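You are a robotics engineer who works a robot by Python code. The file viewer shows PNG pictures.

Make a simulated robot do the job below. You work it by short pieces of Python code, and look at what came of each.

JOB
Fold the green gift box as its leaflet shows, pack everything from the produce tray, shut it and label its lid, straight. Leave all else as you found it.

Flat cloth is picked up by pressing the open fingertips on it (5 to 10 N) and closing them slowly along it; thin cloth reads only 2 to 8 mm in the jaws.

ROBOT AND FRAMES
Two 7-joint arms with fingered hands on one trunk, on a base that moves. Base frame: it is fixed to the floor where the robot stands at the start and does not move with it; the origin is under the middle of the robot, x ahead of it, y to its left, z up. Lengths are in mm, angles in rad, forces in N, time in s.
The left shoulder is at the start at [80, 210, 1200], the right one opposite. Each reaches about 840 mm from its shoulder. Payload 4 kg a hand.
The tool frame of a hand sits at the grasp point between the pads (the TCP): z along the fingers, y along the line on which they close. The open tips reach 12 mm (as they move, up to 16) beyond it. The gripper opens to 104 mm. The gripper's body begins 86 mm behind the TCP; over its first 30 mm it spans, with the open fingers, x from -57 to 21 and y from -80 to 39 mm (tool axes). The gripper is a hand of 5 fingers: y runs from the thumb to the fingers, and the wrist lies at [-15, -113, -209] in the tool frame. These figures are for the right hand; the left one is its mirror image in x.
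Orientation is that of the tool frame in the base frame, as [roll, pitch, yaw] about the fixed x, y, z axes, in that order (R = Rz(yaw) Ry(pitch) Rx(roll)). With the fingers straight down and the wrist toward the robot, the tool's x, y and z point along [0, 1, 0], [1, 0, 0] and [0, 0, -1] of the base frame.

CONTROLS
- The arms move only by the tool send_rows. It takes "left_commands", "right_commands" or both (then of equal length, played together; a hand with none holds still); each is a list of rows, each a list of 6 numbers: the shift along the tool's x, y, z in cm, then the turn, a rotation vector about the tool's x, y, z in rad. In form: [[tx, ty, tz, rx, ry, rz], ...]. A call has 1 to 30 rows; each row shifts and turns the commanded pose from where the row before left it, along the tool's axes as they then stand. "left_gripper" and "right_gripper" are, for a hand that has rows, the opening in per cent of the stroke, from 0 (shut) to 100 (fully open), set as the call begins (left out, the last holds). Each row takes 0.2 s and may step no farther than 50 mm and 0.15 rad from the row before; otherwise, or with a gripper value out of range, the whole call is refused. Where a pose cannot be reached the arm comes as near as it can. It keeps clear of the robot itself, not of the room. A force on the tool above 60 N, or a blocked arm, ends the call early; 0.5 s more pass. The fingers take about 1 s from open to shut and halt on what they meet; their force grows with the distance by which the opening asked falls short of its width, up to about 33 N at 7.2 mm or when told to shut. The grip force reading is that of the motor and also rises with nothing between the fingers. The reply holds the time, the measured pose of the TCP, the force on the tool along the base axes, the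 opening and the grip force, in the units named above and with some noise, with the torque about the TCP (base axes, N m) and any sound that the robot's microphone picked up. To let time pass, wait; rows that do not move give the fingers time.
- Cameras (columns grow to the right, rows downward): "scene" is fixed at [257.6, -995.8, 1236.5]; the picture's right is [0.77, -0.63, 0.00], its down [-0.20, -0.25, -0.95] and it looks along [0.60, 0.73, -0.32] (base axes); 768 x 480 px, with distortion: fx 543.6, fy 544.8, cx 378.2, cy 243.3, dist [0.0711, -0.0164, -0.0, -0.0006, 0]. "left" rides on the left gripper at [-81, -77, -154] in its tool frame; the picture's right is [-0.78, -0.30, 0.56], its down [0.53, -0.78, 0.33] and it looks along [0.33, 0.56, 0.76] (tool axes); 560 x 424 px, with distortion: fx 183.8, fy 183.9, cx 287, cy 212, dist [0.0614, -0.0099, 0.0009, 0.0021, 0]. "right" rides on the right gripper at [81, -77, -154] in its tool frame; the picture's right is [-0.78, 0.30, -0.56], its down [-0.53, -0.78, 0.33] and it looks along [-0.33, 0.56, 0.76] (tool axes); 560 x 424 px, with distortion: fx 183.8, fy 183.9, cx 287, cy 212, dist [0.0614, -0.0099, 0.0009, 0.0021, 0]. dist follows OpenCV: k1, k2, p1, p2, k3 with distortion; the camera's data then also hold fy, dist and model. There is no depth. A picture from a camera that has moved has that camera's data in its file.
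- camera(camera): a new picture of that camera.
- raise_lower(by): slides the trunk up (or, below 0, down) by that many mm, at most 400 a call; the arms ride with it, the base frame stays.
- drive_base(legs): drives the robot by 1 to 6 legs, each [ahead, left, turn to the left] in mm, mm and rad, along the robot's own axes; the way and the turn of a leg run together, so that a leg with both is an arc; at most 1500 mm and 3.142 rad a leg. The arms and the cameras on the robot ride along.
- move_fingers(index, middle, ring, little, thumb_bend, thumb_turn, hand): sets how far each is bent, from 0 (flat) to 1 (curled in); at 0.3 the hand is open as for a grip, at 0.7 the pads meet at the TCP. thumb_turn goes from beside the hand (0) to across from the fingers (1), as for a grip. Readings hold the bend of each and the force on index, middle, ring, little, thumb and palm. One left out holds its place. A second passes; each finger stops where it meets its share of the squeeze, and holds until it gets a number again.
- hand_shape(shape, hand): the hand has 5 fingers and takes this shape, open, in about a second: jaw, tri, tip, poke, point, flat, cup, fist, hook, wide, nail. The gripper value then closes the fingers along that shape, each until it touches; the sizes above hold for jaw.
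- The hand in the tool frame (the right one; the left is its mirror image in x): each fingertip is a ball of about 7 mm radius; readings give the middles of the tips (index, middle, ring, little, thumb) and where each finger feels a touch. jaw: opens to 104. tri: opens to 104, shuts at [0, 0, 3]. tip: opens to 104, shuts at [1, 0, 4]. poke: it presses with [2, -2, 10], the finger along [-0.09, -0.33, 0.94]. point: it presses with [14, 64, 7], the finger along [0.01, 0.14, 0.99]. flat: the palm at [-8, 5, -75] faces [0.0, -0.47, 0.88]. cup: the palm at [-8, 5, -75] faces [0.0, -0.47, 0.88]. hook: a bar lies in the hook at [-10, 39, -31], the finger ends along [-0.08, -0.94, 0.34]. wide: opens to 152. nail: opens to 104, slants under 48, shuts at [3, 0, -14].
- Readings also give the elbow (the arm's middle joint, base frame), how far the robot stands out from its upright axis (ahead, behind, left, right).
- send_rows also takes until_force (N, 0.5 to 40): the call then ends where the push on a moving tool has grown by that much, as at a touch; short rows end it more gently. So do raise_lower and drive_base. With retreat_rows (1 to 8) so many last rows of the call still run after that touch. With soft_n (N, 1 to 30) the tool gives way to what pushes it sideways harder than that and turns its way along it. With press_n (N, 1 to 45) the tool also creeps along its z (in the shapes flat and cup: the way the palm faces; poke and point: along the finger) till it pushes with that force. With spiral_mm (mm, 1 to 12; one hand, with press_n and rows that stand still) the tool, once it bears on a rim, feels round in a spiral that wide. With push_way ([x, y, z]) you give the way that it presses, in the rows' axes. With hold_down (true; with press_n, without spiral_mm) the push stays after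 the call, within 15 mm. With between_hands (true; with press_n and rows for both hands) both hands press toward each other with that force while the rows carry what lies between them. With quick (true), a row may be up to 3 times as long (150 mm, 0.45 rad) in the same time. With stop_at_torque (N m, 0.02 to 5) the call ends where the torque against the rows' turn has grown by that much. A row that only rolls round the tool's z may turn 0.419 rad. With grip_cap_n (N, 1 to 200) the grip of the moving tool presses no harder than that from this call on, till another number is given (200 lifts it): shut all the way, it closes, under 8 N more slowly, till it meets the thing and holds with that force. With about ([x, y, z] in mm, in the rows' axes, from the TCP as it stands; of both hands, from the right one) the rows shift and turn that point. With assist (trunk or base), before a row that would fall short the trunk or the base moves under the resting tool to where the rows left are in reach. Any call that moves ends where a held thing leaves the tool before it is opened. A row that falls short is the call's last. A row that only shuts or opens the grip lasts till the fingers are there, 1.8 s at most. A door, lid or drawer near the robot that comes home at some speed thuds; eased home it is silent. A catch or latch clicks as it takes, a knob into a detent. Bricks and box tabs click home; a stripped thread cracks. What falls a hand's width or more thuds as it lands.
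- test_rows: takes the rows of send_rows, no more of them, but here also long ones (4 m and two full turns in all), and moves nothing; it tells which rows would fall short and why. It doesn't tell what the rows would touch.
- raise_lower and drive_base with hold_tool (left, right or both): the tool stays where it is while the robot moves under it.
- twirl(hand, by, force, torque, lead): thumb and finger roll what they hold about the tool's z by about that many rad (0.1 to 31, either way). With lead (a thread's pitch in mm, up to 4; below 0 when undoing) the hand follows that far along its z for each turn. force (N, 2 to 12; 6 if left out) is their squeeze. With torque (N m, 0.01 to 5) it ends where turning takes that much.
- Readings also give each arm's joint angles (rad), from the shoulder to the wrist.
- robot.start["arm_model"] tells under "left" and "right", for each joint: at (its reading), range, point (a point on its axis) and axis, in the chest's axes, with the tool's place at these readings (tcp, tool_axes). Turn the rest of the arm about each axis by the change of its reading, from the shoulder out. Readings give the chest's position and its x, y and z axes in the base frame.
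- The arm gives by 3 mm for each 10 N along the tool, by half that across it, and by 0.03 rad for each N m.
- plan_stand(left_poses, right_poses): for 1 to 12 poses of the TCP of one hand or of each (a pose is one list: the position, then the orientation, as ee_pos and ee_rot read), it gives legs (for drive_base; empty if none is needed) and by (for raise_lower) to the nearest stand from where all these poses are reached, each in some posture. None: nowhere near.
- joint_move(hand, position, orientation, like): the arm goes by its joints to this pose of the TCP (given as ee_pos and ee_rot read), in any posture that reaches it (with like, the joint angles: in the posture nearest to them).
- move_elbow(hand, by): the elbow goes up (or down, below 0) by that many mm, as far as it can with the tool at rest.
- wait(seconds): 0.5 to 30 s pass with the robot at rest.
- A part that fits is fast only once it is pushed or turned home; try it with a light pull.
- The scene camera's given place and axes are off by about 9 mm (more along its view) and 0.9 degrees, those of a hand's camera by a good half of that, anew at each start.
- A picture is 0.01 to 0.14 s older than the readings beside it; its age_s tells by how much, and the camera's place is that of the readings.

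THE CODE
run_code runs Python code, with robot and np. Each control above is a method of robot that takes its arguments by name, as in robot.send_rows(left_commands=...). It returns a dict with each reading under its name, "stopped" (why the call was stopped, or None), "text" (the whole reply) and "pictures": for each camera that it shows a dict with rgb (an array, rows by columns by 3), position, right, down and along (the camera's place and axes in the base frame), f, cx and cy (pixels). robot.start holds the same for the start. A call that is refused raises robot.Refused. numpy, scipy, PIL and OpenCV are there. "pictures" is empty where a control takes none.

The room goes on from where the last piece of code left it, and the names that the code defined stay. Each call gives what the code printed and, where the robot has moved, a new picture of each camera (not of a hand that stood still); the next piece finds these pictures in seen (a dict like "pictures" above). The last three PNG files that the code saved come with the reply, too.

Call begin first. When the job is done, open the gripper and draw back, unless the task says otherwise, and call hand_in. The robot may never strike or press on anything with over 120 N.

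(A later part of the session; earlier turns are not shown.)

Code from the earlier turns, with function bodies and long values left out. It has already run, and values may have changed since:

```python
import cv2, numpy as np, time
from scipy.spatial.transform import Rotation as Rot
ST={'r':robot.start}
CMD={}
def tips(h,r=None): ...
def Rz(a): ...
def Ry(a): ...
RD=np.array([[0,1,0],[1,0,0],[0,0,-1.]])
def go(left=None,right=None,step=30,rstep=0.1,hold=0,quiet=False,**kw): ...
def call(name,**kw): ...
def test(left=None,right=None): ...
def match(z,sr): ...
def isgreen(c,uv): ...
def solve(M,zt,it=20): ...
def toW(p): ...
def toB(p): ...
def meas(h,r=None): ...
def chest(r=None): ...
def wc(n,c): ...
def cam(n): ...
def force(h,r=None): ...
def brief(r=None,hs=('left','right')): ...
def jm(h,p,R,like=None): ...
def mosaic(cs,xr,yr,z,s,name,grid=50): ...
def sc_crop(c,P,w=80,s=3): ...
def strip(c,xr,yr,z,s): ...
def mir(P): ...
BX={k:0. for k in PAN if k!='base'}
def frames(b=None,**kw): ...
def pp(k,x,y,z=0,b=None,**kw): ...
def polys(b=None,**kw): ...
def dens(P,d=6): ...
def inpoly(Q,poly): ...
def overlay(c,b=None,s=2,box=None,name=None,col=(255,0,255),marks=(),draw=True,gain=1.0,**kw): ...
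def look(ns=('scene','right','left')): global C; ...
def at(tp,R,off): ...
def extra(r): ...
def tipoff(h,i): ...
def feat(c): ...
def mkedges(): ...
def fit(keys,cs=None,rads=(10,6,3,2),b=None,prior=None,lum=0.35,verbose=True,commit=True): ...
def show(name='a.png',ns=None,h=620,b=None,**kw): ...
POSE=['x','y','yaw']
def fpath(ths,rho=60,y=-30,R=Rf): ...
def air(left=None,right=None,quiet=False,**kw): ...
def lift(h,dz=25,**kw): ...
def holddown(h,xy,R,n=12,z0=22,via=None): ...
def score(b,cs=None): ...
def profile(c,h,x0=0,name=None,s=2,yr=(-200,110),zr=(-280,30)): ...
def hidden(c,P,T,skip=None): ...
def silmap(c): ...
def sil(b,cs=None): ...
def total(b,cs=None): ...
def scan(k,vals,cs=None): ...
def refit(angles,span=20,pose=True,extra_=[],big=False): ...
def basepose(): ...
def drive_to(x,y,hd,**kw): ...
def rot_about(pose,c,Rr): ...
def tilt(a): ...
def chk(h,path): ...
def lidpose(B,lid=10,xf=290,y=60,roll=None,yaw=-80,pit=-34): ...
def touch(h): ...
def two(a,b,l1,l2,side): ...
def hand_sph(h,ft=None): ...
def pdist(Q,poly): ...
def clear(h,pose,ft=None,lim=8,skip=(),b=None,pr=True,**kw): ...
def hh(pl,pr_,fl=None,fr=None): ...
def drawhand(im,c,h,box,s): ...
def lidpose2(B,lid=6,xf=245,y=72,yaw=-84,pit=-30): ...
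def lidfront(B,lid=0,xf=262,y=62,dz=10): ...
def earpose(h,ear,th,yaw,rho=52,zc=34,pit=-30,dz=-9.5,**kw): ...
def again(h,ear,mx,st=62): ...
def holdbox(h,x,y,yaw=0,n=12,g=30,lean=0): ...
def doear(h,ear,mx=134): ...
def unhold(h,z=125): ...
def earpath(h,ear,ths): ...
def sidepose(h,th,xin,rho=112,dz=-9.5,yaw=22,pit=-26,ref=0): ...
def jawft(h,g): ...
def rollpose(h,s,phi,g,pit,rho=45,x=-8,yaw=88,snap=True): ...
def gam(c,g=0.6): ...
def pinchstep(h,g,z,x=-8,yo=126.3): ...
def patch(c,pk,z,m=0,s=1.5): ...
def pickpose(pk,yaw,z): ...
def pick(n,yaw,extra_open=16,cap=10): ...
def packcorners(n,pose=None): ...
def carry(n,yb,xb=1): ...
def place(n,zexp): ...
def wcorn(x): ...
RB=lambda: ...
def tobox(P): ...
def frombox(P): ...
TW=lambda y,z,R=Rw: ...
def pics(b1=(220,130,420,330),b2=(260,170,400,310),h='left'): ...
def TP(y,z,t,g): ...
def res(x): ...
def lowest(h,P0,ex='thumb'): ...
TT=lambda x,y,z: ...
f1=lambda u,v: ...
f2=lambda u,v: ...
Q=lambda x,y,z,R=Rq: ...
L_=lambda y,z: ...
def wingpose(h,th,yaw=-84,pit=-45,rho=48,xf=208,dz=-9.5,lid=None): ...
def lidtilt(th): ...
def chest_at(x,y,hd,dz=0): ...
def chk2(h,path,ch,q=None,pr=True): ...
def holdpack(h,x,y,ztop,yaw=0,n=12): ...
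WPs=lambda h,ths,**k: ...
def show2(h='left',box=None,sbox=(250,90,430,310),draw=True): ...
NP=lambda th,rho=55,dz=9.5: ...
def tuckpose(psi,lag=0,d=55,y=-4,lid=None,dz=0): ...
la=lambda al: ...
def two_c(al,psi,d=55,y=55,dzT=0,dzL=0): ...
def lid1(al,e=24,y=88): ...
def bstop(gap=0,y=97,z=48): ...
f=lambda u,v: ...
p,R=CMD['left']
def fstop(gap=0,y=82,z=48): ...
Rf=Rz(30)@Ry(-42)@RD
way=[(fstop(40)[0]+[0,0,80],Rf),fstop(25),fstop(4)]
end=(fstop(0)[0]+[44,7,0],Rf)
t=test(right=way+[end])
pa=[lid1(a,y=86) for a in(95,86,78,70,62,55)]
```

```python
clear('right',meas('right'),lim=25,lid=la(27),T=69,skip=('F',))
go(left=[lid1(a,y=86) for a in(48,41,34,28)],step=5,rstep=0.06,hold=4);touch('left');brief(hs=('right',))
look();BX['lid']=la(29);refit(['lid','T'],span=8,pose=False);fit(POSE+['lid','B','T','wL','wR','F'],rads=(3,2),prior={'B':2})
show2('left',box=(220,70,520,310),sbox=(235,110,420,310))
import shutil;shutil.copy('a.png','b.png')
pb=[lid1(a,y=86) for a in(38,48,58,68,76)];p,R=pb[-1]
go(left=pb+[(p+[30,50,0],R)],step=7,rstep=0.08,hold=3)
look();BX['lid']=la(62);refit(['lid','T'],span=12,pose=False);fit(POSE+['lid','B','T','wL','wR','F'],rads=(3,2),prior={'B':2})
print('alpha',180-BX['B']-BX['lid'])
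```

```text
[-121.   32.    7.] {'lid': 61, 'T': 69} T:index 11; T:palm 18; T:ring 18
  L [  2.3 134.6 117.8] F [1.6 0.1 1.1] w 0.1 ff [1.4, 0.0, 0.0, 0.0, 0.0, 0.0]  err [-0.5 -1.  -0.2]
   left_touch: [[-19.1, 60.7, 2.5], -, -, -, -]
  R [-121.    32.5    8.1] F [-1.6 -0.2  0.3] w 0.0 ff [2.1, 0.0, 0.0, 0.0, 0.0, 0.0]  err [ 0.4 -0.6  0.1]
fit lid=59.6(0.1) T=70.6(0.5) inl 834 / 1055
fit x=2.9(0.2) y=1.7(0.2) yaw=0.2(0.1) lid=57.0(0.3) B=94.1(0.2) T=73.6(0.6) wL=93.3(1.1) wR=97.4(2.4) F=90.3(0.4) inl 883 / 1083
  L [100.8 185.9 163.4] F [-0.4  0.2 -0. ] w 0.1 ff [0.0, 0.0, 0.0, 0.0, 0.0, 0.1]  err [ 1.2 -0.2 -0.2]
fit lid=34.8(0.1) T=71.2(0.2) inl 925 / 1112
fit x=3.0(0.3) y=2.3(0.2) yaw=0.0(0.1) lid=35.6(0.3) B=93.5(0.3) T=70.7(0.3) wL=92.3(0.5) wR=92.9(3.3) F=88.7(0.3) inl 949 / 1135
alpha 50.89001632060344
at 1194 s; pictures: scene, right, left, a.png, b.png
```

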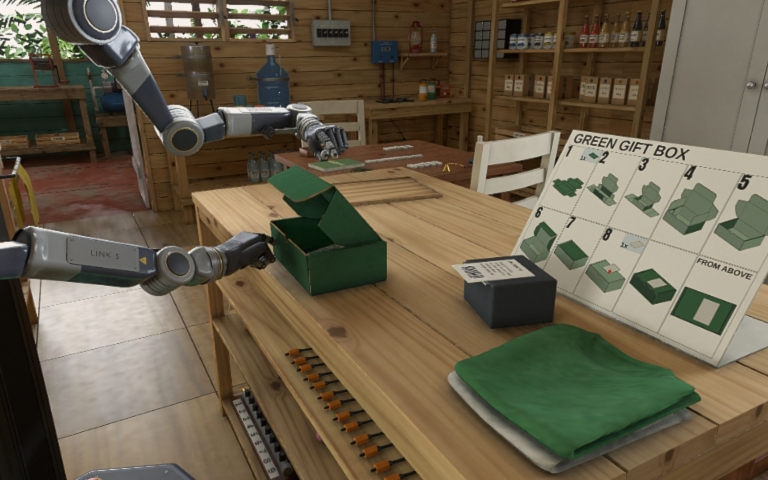

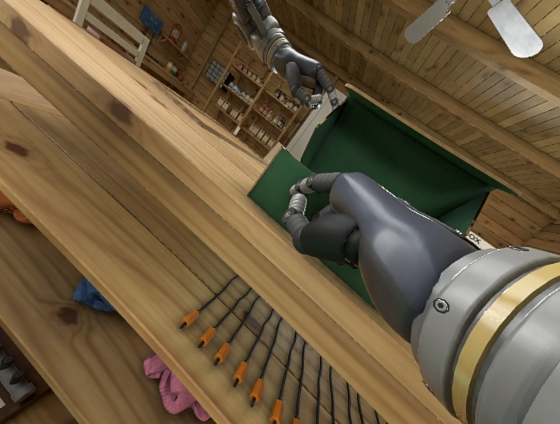

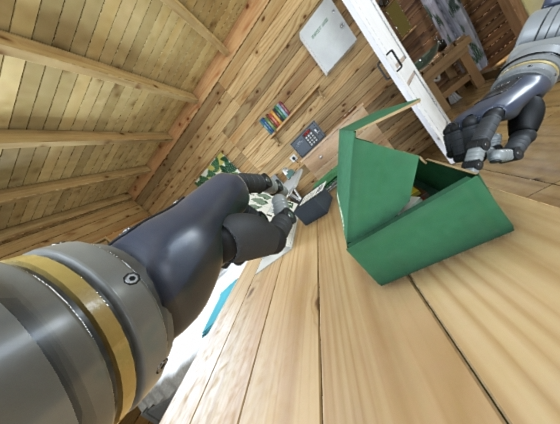

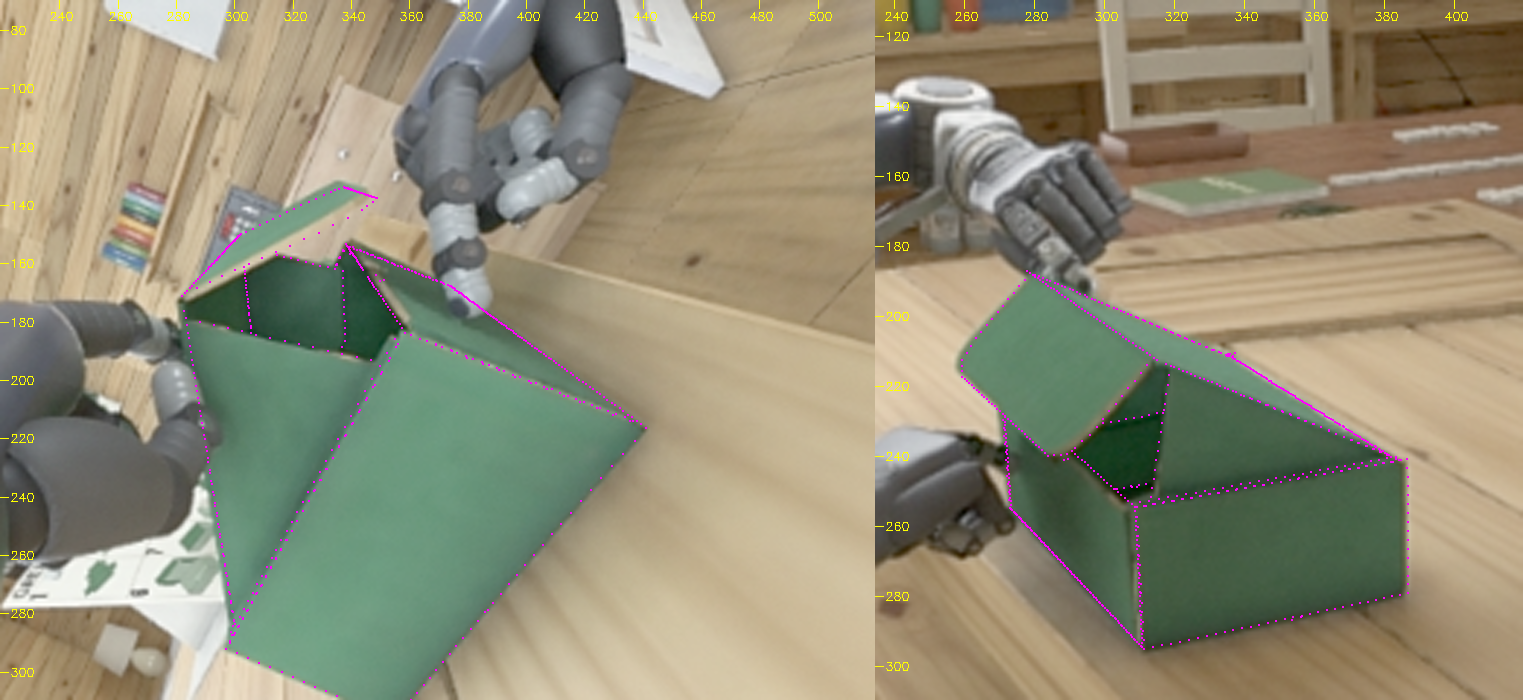

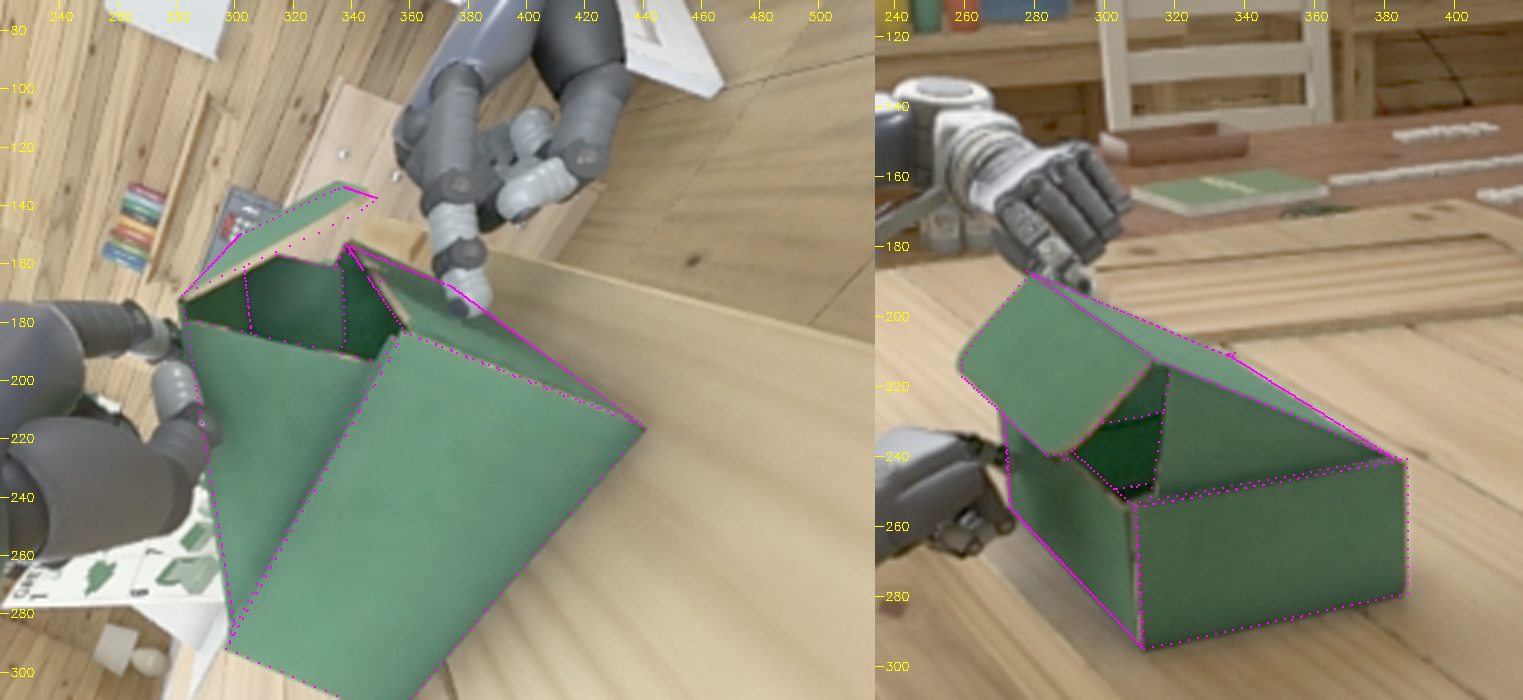

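```python
p,R=CMD['right']
air(right=[(p+[-45,-20,10],R),(p+[-75,-30,150],R)],left=[(bstop(25)[0]+[0,40,50],bstop()[1]),bstop(20)],step=20)
air(left=bstop(1.5),step=4,hold=3);touch('left');print(tobox(tips('left')[0]))
call('hand_shape',hand='right',shape='jaw');go(right=CMD['right'],right_gripper=63,hold=4,quiet=True)
look();fit(POSE+['lid','B','T','F'],rads=(3,2),prior={'B':2});al0=180-BX['B']-BX['lid'];print(al0)
P0,e,a=two_c(al0,BX['T'],dzT=4,dzL=6);print(e,a)
S2=[(49,76),(46,83),(42,91),(38,99),(35,104),(33,106)]
PS=[two_c(*s)[0] for s in S2]
pre=[(np.array([-110,30,270.]),Ry(-15)@RD),(P0[0]+[0,0,45],P0[1]),P0]
for P in pre: clear('right',P,lim=15)
print([hh(CMD['left'],P) for P in PS[::2]]);t=test(right=pre+PS+[two_c(26,106)[0]])
```

```text
L [118.6 159.5  31.2] F [-0.   0.1  0.5] w 0.1 ff [0.0, 0.0, 0.0, 0.0, 0.1, 0.0]  err [0.4 0.3 0.2]
  R [-196.9    4.8  157.7] F [0.3 0.5 0.5] w 0.0 ff [0.0, 0.1, 0.0, 0.0, 0.0, 0.0]  err [-0.5  1.7 -0.3]
  L [ 98.1 159.2  31.2] F [0.9 0.2 0.5] w 0.1 ff [0.4, 0.0, 0.1, 0.0, 0.0, 0.0]  err [-1.6 -0.1  1.3]
   left_touch: [[-20.4, 62.9, 0.0], -, -, -, -]
[84.08 96.83 51.14]
fit x=3.0(0.2) y=3.0(0.2) yaw=0.0(0.1) lid=35.8(0.4) B=93.3(0.3) T=70.9(0.8) F=89.0(0.3) inl 887 / 1102
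50.85687859829834
19 2
   [-110.   30.  270.] {} 
   [-34.  59. 238.] {} 
   [-34.  59. 193.] {} lid:index_tip 6; lid:middle_tip 6; lid:ring_tip 9; T:thumb_tip 4; T:index_tip 14; T:thumb 15
[('index', 'index_tip', 119), ('index', 'index_tip', 113), ('index', 'index_tip', 105)]
TEST every row is in reach
right fingertips at the last pose, as now bent (base frame): [[818.0, -41.0, 949.0], [815.0, -58.0, 950.0], [811.0, -75.0, 954.0], [803.0, -88.0, 965.0], [748.0, -33.0, 912.0]]
at 1203 s; pictures: scene, right, left
```

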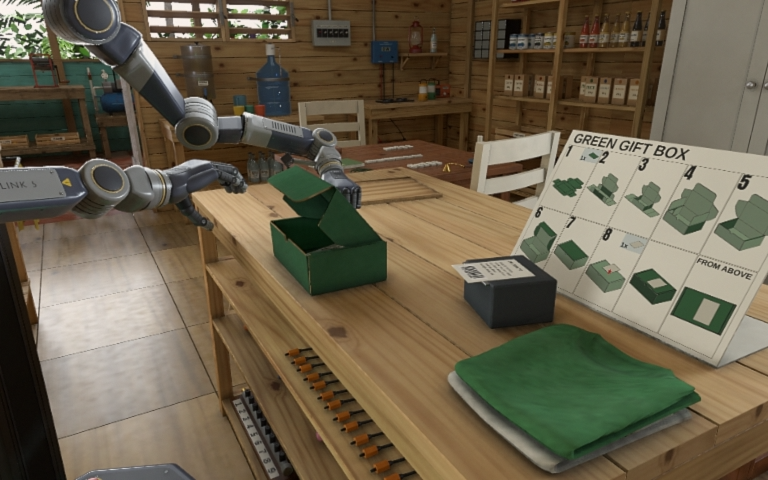

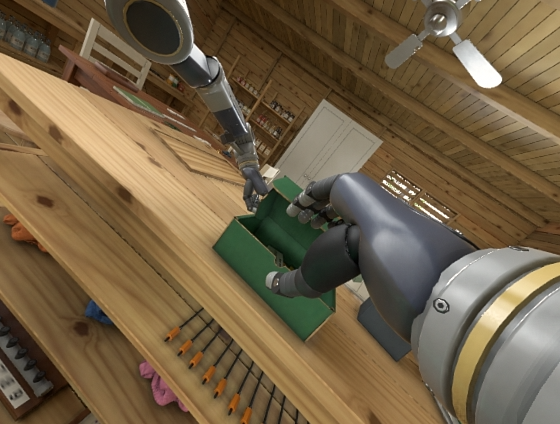

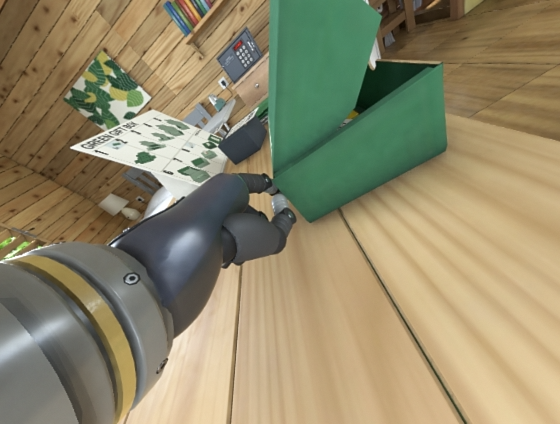

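```python
air(right=pre,step=20)
r=go(right=PS[:3],step=3,rstep=0.05,hold=2);touch('right');brief(hs=('left',))
r=go(right=PS[3:5],step=3,rstep=0.05,hold=4);touch('right');brief(hs=('left',))
look();BX['lid']=la(35);BX['T']=100;refit(['lid','T'],span=10,pose=False);fit(POSE+['lid','B','T','F'],rads=(3,2),prior={'B':2})
print('alpha',180-BX['B']-BX['lid'],'tip',tobox(pp('T',377,0,-1.5)),'wall',tobox(pp('F',-155,50,1.5)))
for k,i in(('T',4),('lid',0)):
    R_,t_=frames()[k];print(k,(tips('right')[i]-t_)@R_)
show2('right',box=(130,120,430,400),sbox=(250,150,400,310))
```

```text
R [-34.5  57.7 194.2] F [-0.9 -1.1 -0.3] w 66.5 ff [0.1, 0.1, 0.0, 0.1, 0.0, 0.1]  err [-0.5 -1.   0.7]
  R [-41.9  60.3 157.8] F [-1.2 -0.9  1.4] w 67.5 ff [0.4, 0.0, 0.0, 0.0, 1.3, 0.0]  err [-2.7  1.7  1.8]
   right_touch: [[6.2, 34.6, 8.5], -, -, -, [-0.4, -35.6, 10.4]]
  L [ 99.3 159.2  31.7] F [-0.2  0.2  0.3] w 0.2 ff [0.0, 0.0, 0.0, 0.1, 0.0, 0.0]  err [-0.5 -0.   1.8]
  R [-41.   58.2 135. ] F [-1.8  0.1  1.7] w 66.2 ff [0.0, 0.0, 0.0, 0.1, 2.5, 0.0]  err [-3.3 -0.4  0.9]
   right_touch: [-, -, -, -, [0.2, -36.0, 8.1]]
  L [ 99.1 159.3  31.9] F [-0.1  0.  -0.2] w 0.2 ff [0.1, 0.0, 0.0, 0.0, 0.1, 0.1]  err [-0.6  0.1  2. ]
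fit lid=52.6(0.1) T=99.4(0.3) inl 955 / 1218
fit x=3.4(0.2) y=2.7(0.2) yaw=-0.4(0.1) lid=51.6(0.3) B=94.1(0.2) T=100.0(0.3) F=90.6(0.3) inl 948 / 1204
alpha 34.307941729721726 tip [-82.21  -0.    98.81] wall [-75.17  50.    78.98]
T [358.7   54.23  -9.69]
lid [256.93  62.31  -9.63]
at 1213 s; pictures: scene, right, a.png
```

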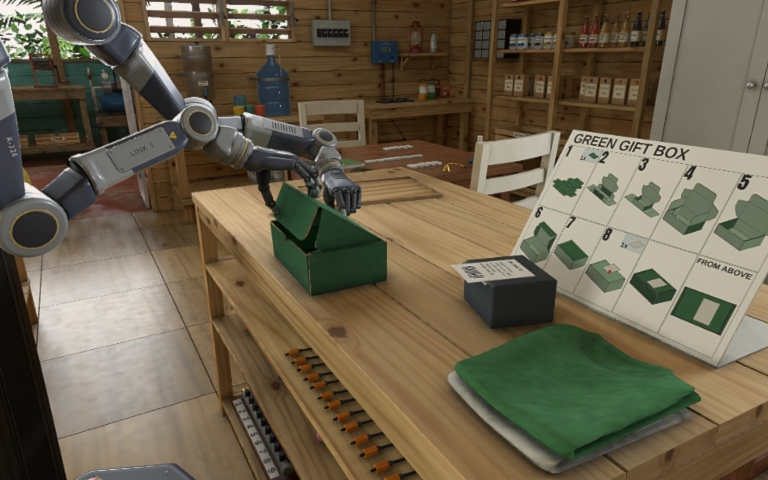

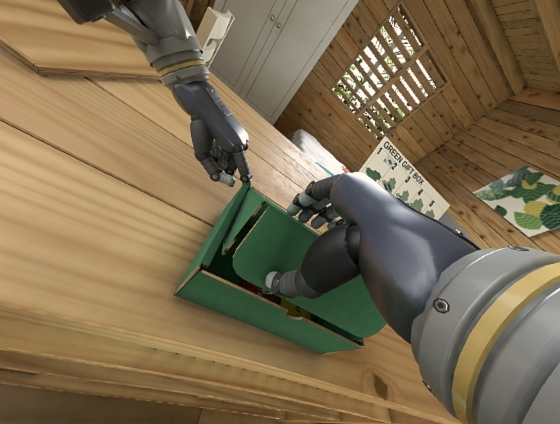

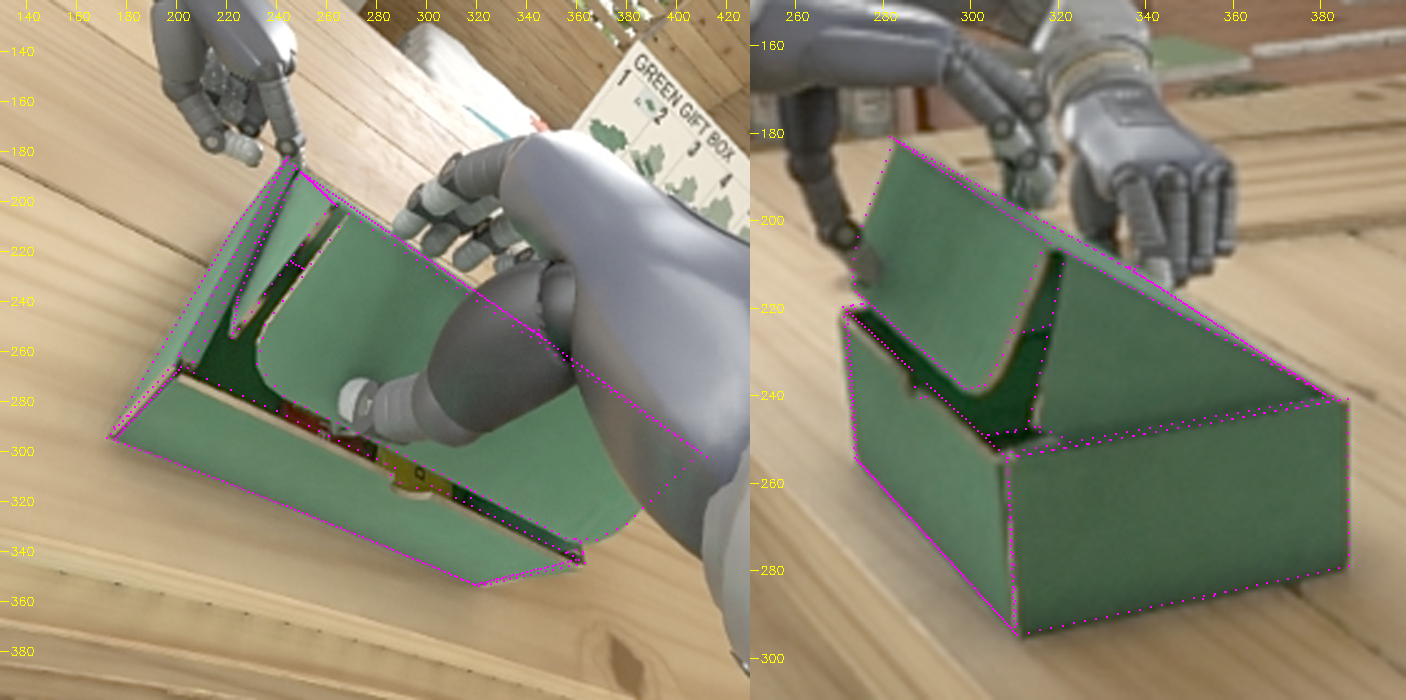

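```python
BX['F']=89
def state(al,ps,span=6):
    look();BX['lid']=la(al);BX['T']=ps;refit(['lid','T'],span=span,pose=False);fit(POSE+['lid','B','T','F'],rads=(3,2),prior={'B':2,'F':2})
    print('alpha %.1f'%(180-BX['B']-BX['lid']),'tip',tobox(pp('T',377,0,-1.5)).round(1),'wall',tobox(pp('F',-155,50,1.5)).round(1))
P,e,a=two_c(32,108);P=(P[0]+[3,0,-1],P[1])
r=go(right=P,step=2,rstep=0.04,hold=4);touch('right');brief(hs=('left',))
state(32,107)
show2('right',box=(150,170,400,380),sbox=(255,170,365,300))
```

```text
R [-35.3  59.8 126.2] F [-2.4  0.   1.6] w 68.4 ff [0.0, 0.1, 0.0, 0.0, 2.7, 0.1]  err [-1.7  1.1  1.7]
   right_touch: [-, -, -, -, [-0.2, -35.6, 6.6]]
  L [ 99.3 159.1  31.8] F [ 0.6 -0.8 -0.1] w 96.0 ff [1.1, 0.1, 0.0, 0.0, 0.0, 0.1]  err [-0.4 -0.1  1.9]
fit lid=54.7(0.1) T=108.6(0.3) inl 796 / 1122
fit x=5.1(0.2) y=1.0(0.2) yaw=-0.3(0.1) lid=54.8(0.3) B=94.3(0.3) T=107.7(0.4) F=88.1(0.3) inl 862 / 1147
alpha 30.9 tip [-74.2  -0.   86.4] wall [-78.6  50.   79. ]
at 1216 s; pictures: scene, right, left, a.png
```

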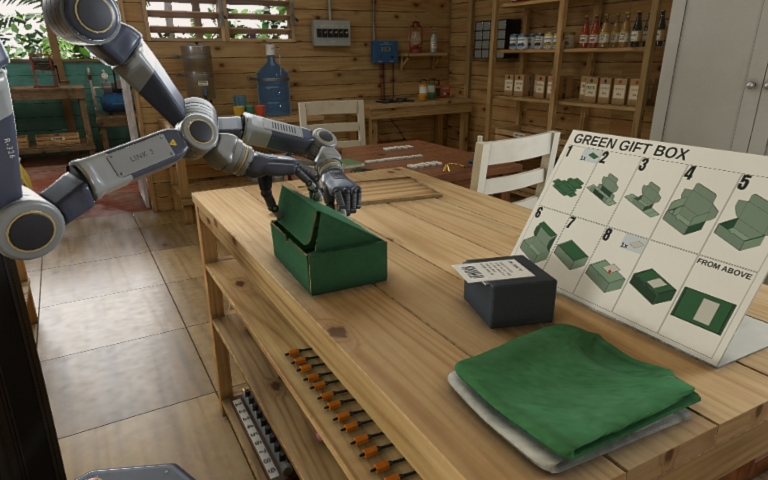

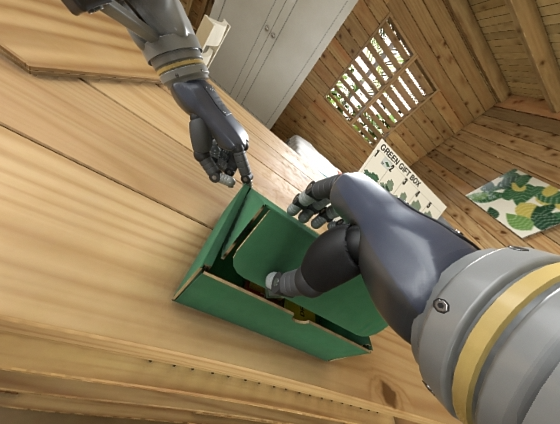

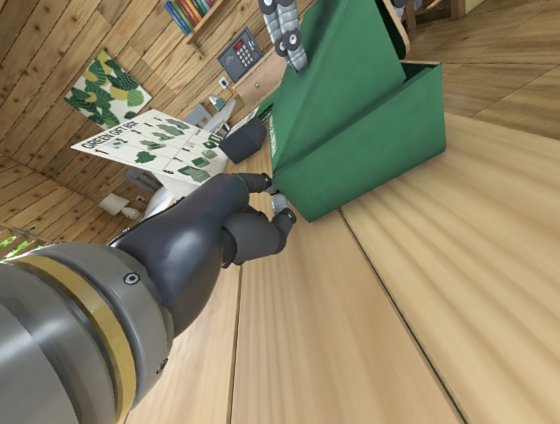

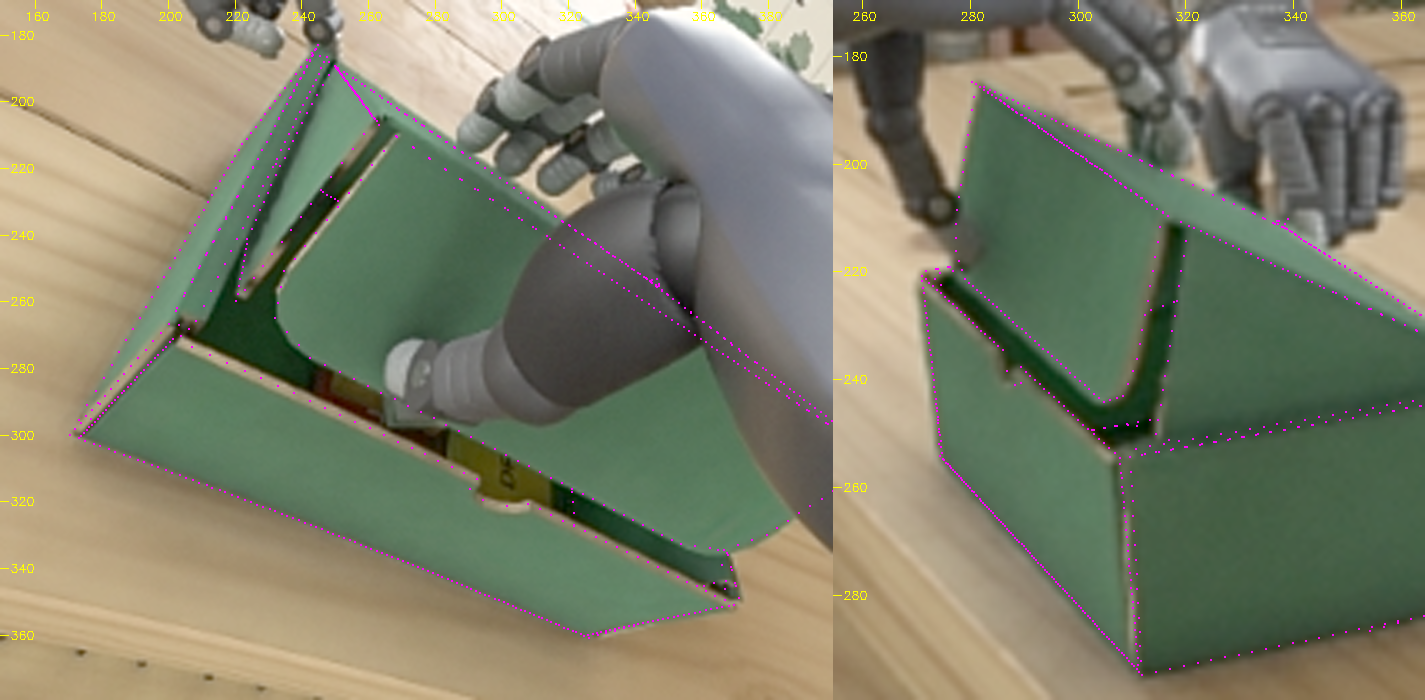

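```python
print(tobox(tips('right')))
def swing(P,deg):
    c=pp('lid',156,0,0);ax=frames()['base'][0][:,1]
    return rot_about(P,c,Rot.from_rotvec(-ax*np.radians(deg)).as_matrix())
P=CMD['right']
r=go(right=[swing(P,d) for d in(2,4,5.7)],step=2,rstep=0.04,hold=4);touch('right');brief(hs=('left',))
print(tobox(tips('right')))
state(25.3,107)
show2('right',box=(150,170,400,380),sbox=(255,170,365,300))
```

```text
[[ -2.33  65.49 137.37]
 [ -1.42  47.5  137.49]
 [ -2.95  30.49 141.47]
 [ -6.29  15.47 153.36]
 [-77.03  58.89 106.39]]
  R [-40.3  59.9 113.9] F [-1.7 -0.4  1. ] w 66.8 ff [0.0, 0.1, 0.0, 0.0, 1.7, 0.0]  err [-2.8  1.2  0.6]
   right_touch: [-, -, -, -, [0.0, -35.0, 7.2]]
  L [ 99.5 159.3  31.8] F [ 0.9  0.6 -0.5] w 0.0 ff [1.1, 0.2, 0.1, 0.1, 0.0, 0.1]  err [-0.3  0.   1.9]
[[ -8.68  65.34 128.97]
 [ -7.91  47.33 129.15]
 [ -9.96  30.33 132.93]
 [-14.6   15.33 144.38]
 [-80.5   58.79  91.47]]
fit lid=60.3(0.1) T=108.0(0.4) inl 886 / 1119
fit x=4.4(0.2) y=1.4(0.2) yaw=-0.3(0.1) lid=60.5(0.3) B=94.2(0.3) T=108.1(0.7) F=90.4(0.3) inl 832 / 1098
alpha 25.3 tip [-73.6  -0.   72.3] wall [-75.4  50.   79. ]
at 1218 s; pictures: scene, right, left, a.png
```

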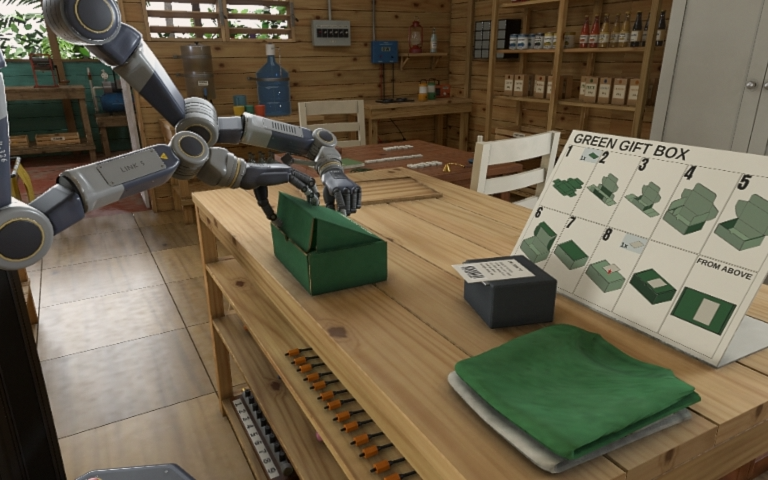

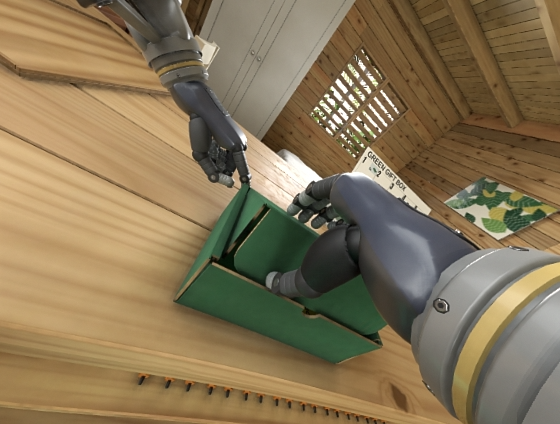

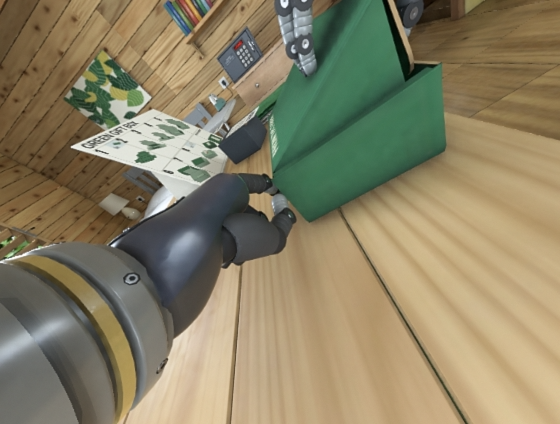

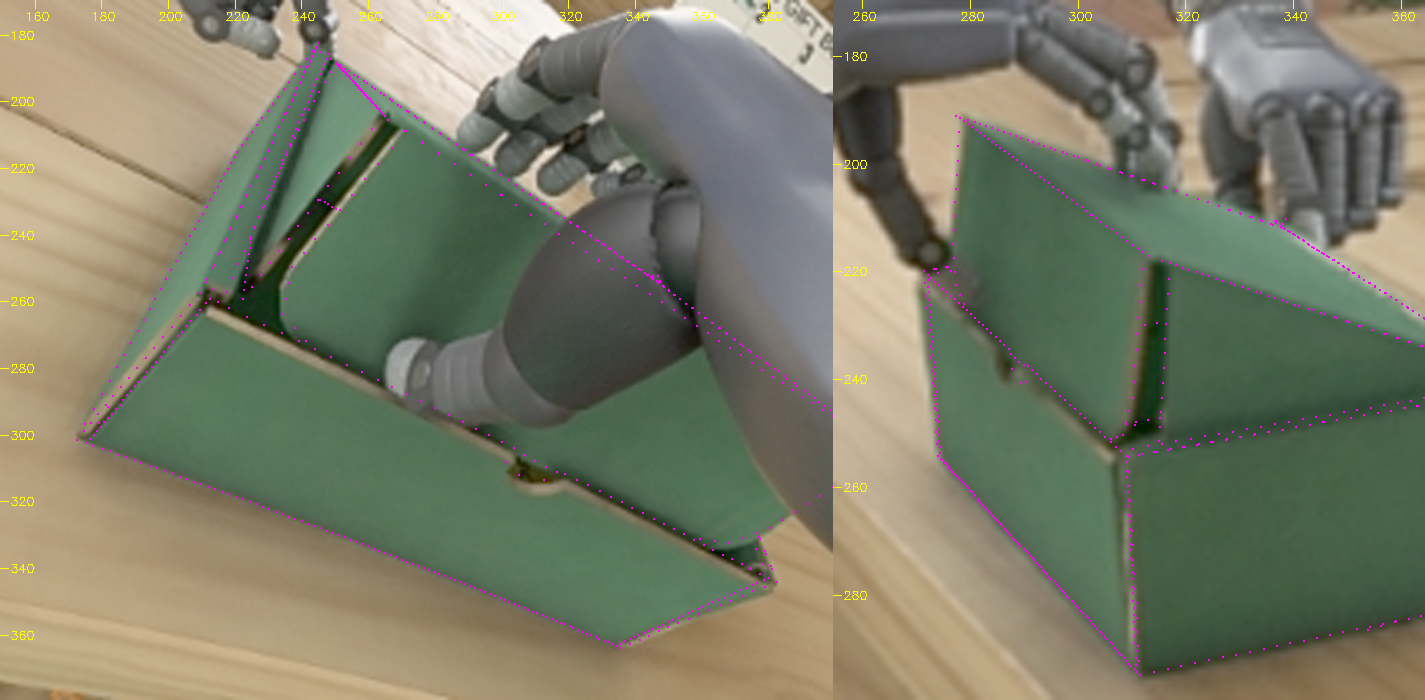

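```python
ft=np.array(ST['r']['right_fingertips']);fo=(ft[0]+ft[1])/2
R_,t_=frames()['lid'];q=((tips('right')[0]+tips('right')[1])/2-t_)@R_;print(q)
err=meas('right')[0]-CMD['right'][0]
def press(al,a,xf=q[0],y=q[1]):
    P=at(pp('lid',xf,y,-9.3,lid=la(al)),Rz(BX['yaw'])@Ry(-a)@RD,fo);return (P[0]-err*[1,1,0],P[1])
r=go(right=[press(24.6,26),press(24,16),press(23,10)],step=2.5,rstep=0.04,hold=2);touch('right');brief(hs=('left',))
r=go(right=[press(19,10),press(15,10),press(10,10)],step=2.5,hold=3,until_force=9);touch('right');brief(hs=('left',))
state(11,100)
show2('right',box=(150,150,400,380),sbox=(255,170,400,310))
```

```text
[248.76  55.95 -10.61]
  R [-44.5  60.7 121.9] F [1.5 0.3 2.9] w 66.2 ff [1.3, 2.2, 0.0, 0.1, 0.1, 0.1]  err [-1.7  2.   0.2]
   right_touch: [[6.7, 35.7, 9.0], [-12.3, 39.8, 12.3], -, -, -]
  L [ 99.4 159.1  31.7] F [ 0.2  0.2 -0. ] w 0.0 ff [0.3, 0.1, 0.0, 0.0, 0.0, 0.1]  err [-0.3 -0.1  1.8]
  R [-54.4  59.4 103.7] F [0.8 0.5 1.4] w 65.3 ff [0.0, 1.2, 0.0, 0.0, 0.0, 0.1]  err [-3.7  0.7  1.5]
   right_touch: [-, [-8.7, 38.9, 11.4], -, -, -]
  L [ 99.4 159.1  31.7] F [-0.  -0.1 -0.1] w 0.0 ff [0.1, 0.1, 0.0, 0.1, 0.0, 0.0]  err [-0.3 -0.1  1.8]
fit lid=75.4(0.1) T=114.1(1.5) inl 769 / 988
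fit x=2.6(0.2) y=2.0(0.2) yaw=-0.3(0.1) lid=76.2(0.3) B=93.6(0.3) T=114.7(0.4) F=89.3(0.3) inl 805 / 1034
alpha 10.2 tip [-57.5  -0.   36.2] wall [-77.  50.  79.]
at 1224 s; pictures: scene, right, a.png
```

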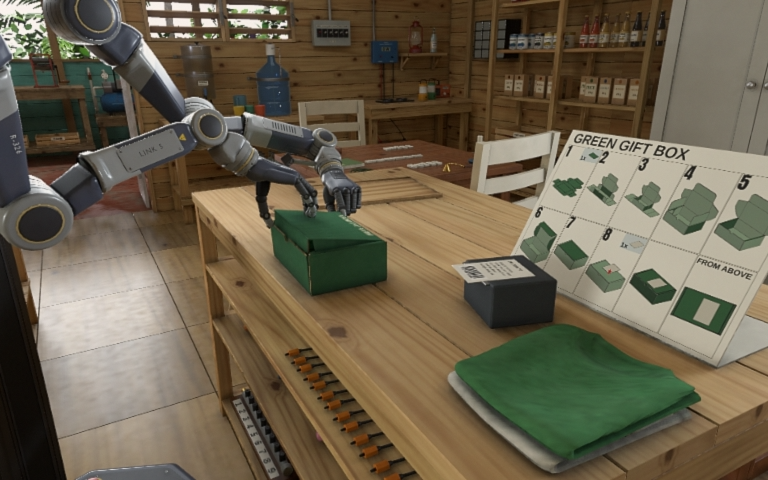

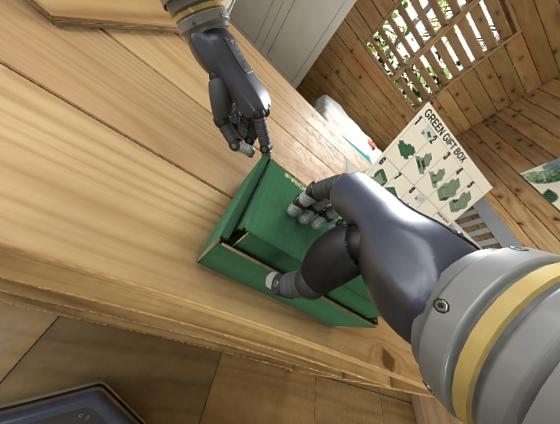

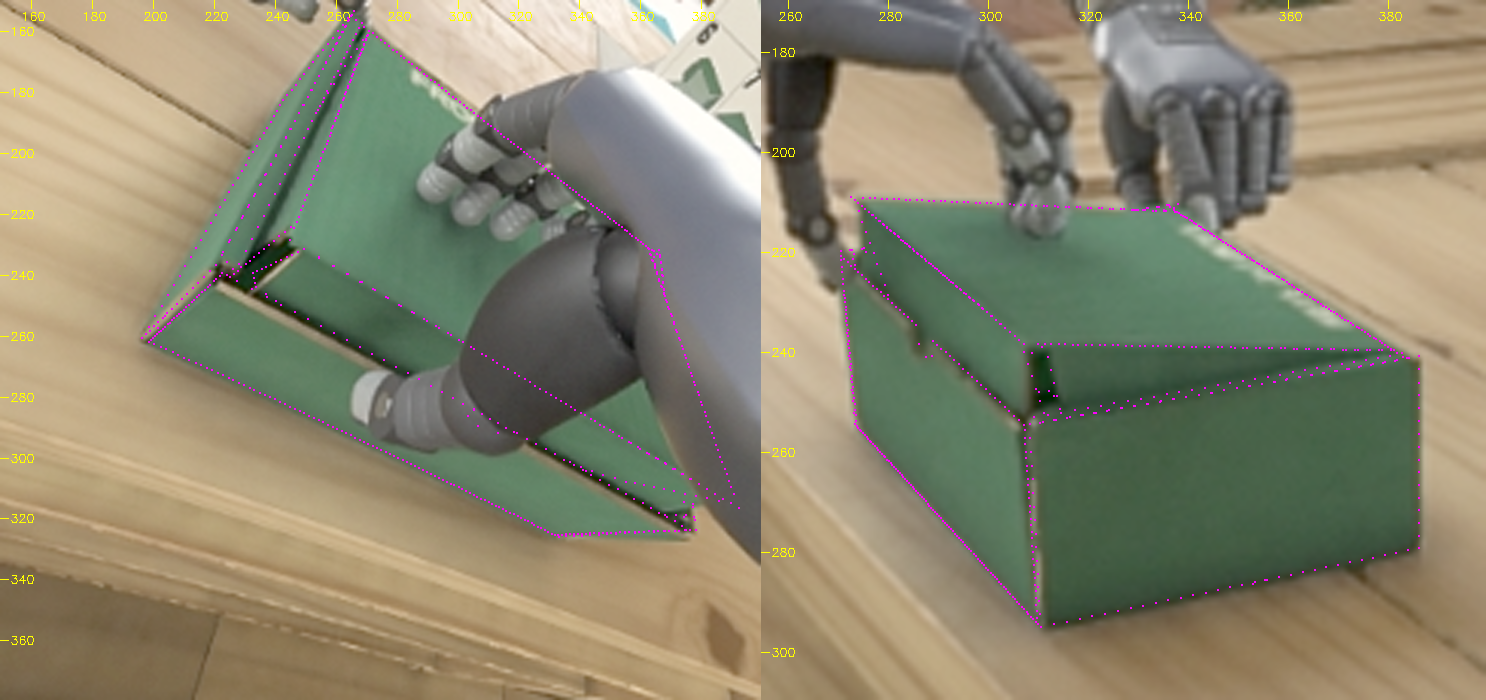

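```python
BX['T']=98
for al in (5,1.5,-0.5):
    r=go(right=[press(al,9)],step=2,hold=3,until_force=8);touch('right')
    print(al,tobox(tips('right'))[:2,2])
    if r.get('stopped'): break
look();BX['lid']=la(0);BX['T']=88;refit(['lid'],span=4,pose=False);fit(POSE+['lid','B','F'],rads=(3,2),prior={'B':2,'F':2});print('alpha %.1f'%(180-BX['B']-BX['lid']))
show2('right',box=(150,120,400,350),sbox=(255,170,400,310),draw=False)
```

```text
R [-56.1  61.6  95.7] F [ 0.1 -0.2  1.6] w 65.2 ff [0.1, 0.8, 0.0, 0.0, 0.0, 0.1]  err [-2.5  2.3  0.6]
   right_touch: [-, [-10.8, 39.1, 11.9], -, -, -]
5 [98.18 98.85]
  R [-57.8  61.4  91.2] F [-0.5 -0.2  1. ] w 65.3 ff [0.0, 1.4, 0.0, 0.1, 0.0, 0.0]  err [-3.3  2.1  1.8]
   right_touch: [-, [-10.3, 38.8, 12.1], -, -, -]
1.5 [93.73 93.53]
  R [-59.2  59.6  87.9] F [0.1 0.8 1.7] w 65.5 ff [0.1, 1.4, 0.1, 0.0, 0.0, 0.0]  err [-4.3  0.3  1.7]
   right_touch: [-, [-9.9, 41.7, 11.9], -, -, -]
-0.5 [90.43 90.34]
fit lid=86.3(0.1) inl 825 / 1094
fit x=3.0(0.3) y=1.6(0.2) yaw=-0.3(0.1) lid=85.6(0.2) B=94.3(0.2) F=89.7(0.4) inl 795 / 1082
alpha 0.1
at 1228 s; pictures: scene, right, a.png
```

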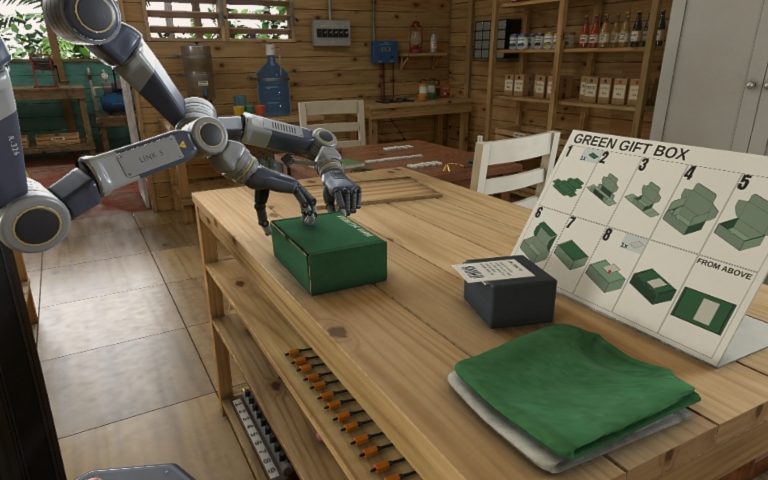

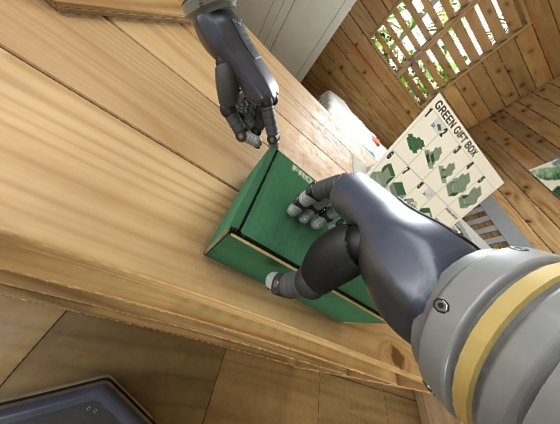

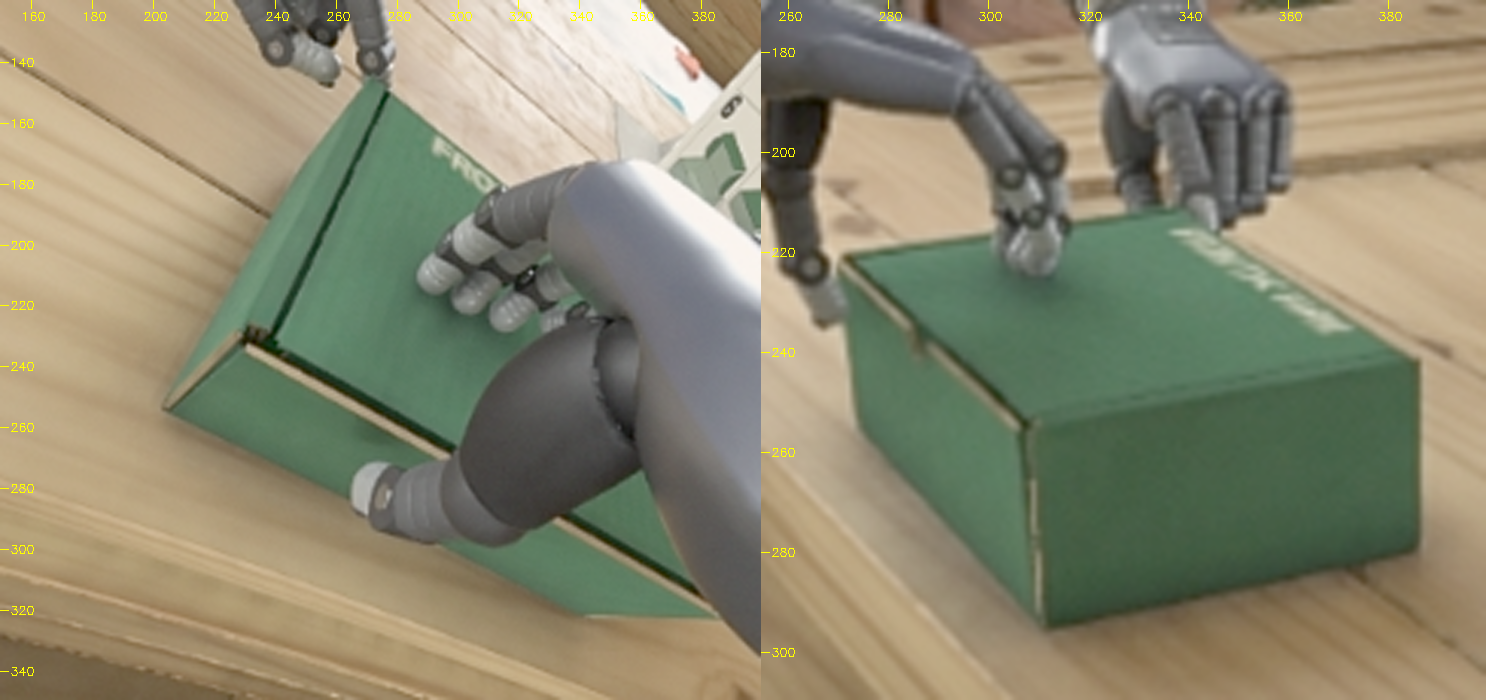

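```python
p,R=CMD['right']
r=go(right=(p+[0,0,-5],R),step=1,hold=2,until_force=3.5);touch('right');print(tobox(tips('right'))[:2,2])
p,R=CMD['right'];pl,Rl_=CMD['left']
go(right=(p+[0,0,14],R),step=2,hold=2)
go(right=[(p+[-5,0,45],R),(np.array([-110,-60,180.]),Ry(-10)@RD)],left=[(pl+[15,10,5],Rl_),(pl+[15,70,60],Rl_)],step=12,hold=2)
call('wait',seconds=3)
look();refit(['lid'],span=6,pose=False);fit(POSE+['lid','B','F'],rads=(3,2),prior={'B':2,'F':2});print('alpha %.1f'%(180-BX['B']-BX['lid']))
show2('right',box=(100,60,350,290),sbox=(255,170,400,310),draw=False)
```

```text
>> STOP:stopped in row 7 (right hand): the force on the tool changed by as much as was asked; the commanded pose now l
  R [-57.3  59.7  84.7] F [0.7 0.  4.1] w 65.2 ff [0.0, 2.8, 0.1, 0.1, 0.0, 0.0]  err [0. 0. 0.]
   right_touch: [-, [-8.4, 40.6, 11.6], -, -, -]
[87.26 87.81]
  R [-58.8  60.2  99.2] F [ 0.1 -0.3 -0.1] w 65.2 ff [0.0, 0.0, 0.1, 0.0, 0.0, 0.0]  err [-1.5  0.5  0.5]
  L [112.5 231.2  90.8] F [-0.1  0.1  0.5] w 0.0 ff [0.0, 0.0, 0.0, 0.0, 0.0, 0.2]  err [-2.2  2.   0.9]
  R [-108.8  -59.6  180. ] F [0.  0.2 0.1] w 65.2 ff [0.0, 0.0, 0.1, 0.0, 0.0, 0.1]  err [ 1.2  0.4 -0. ]
fit lid=85.8(0.1) inl 1105 / 1361
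fit x=4.1(0.2) y=1.1(0.1) yaw=-0.1(0.1) lid=85.7(0.2) B=94.5(0.2) F=89.6(0.3) inl 1128 / 1362
alpha -0.1
at 1238 s; pictures: scene, right, left, a.png
```

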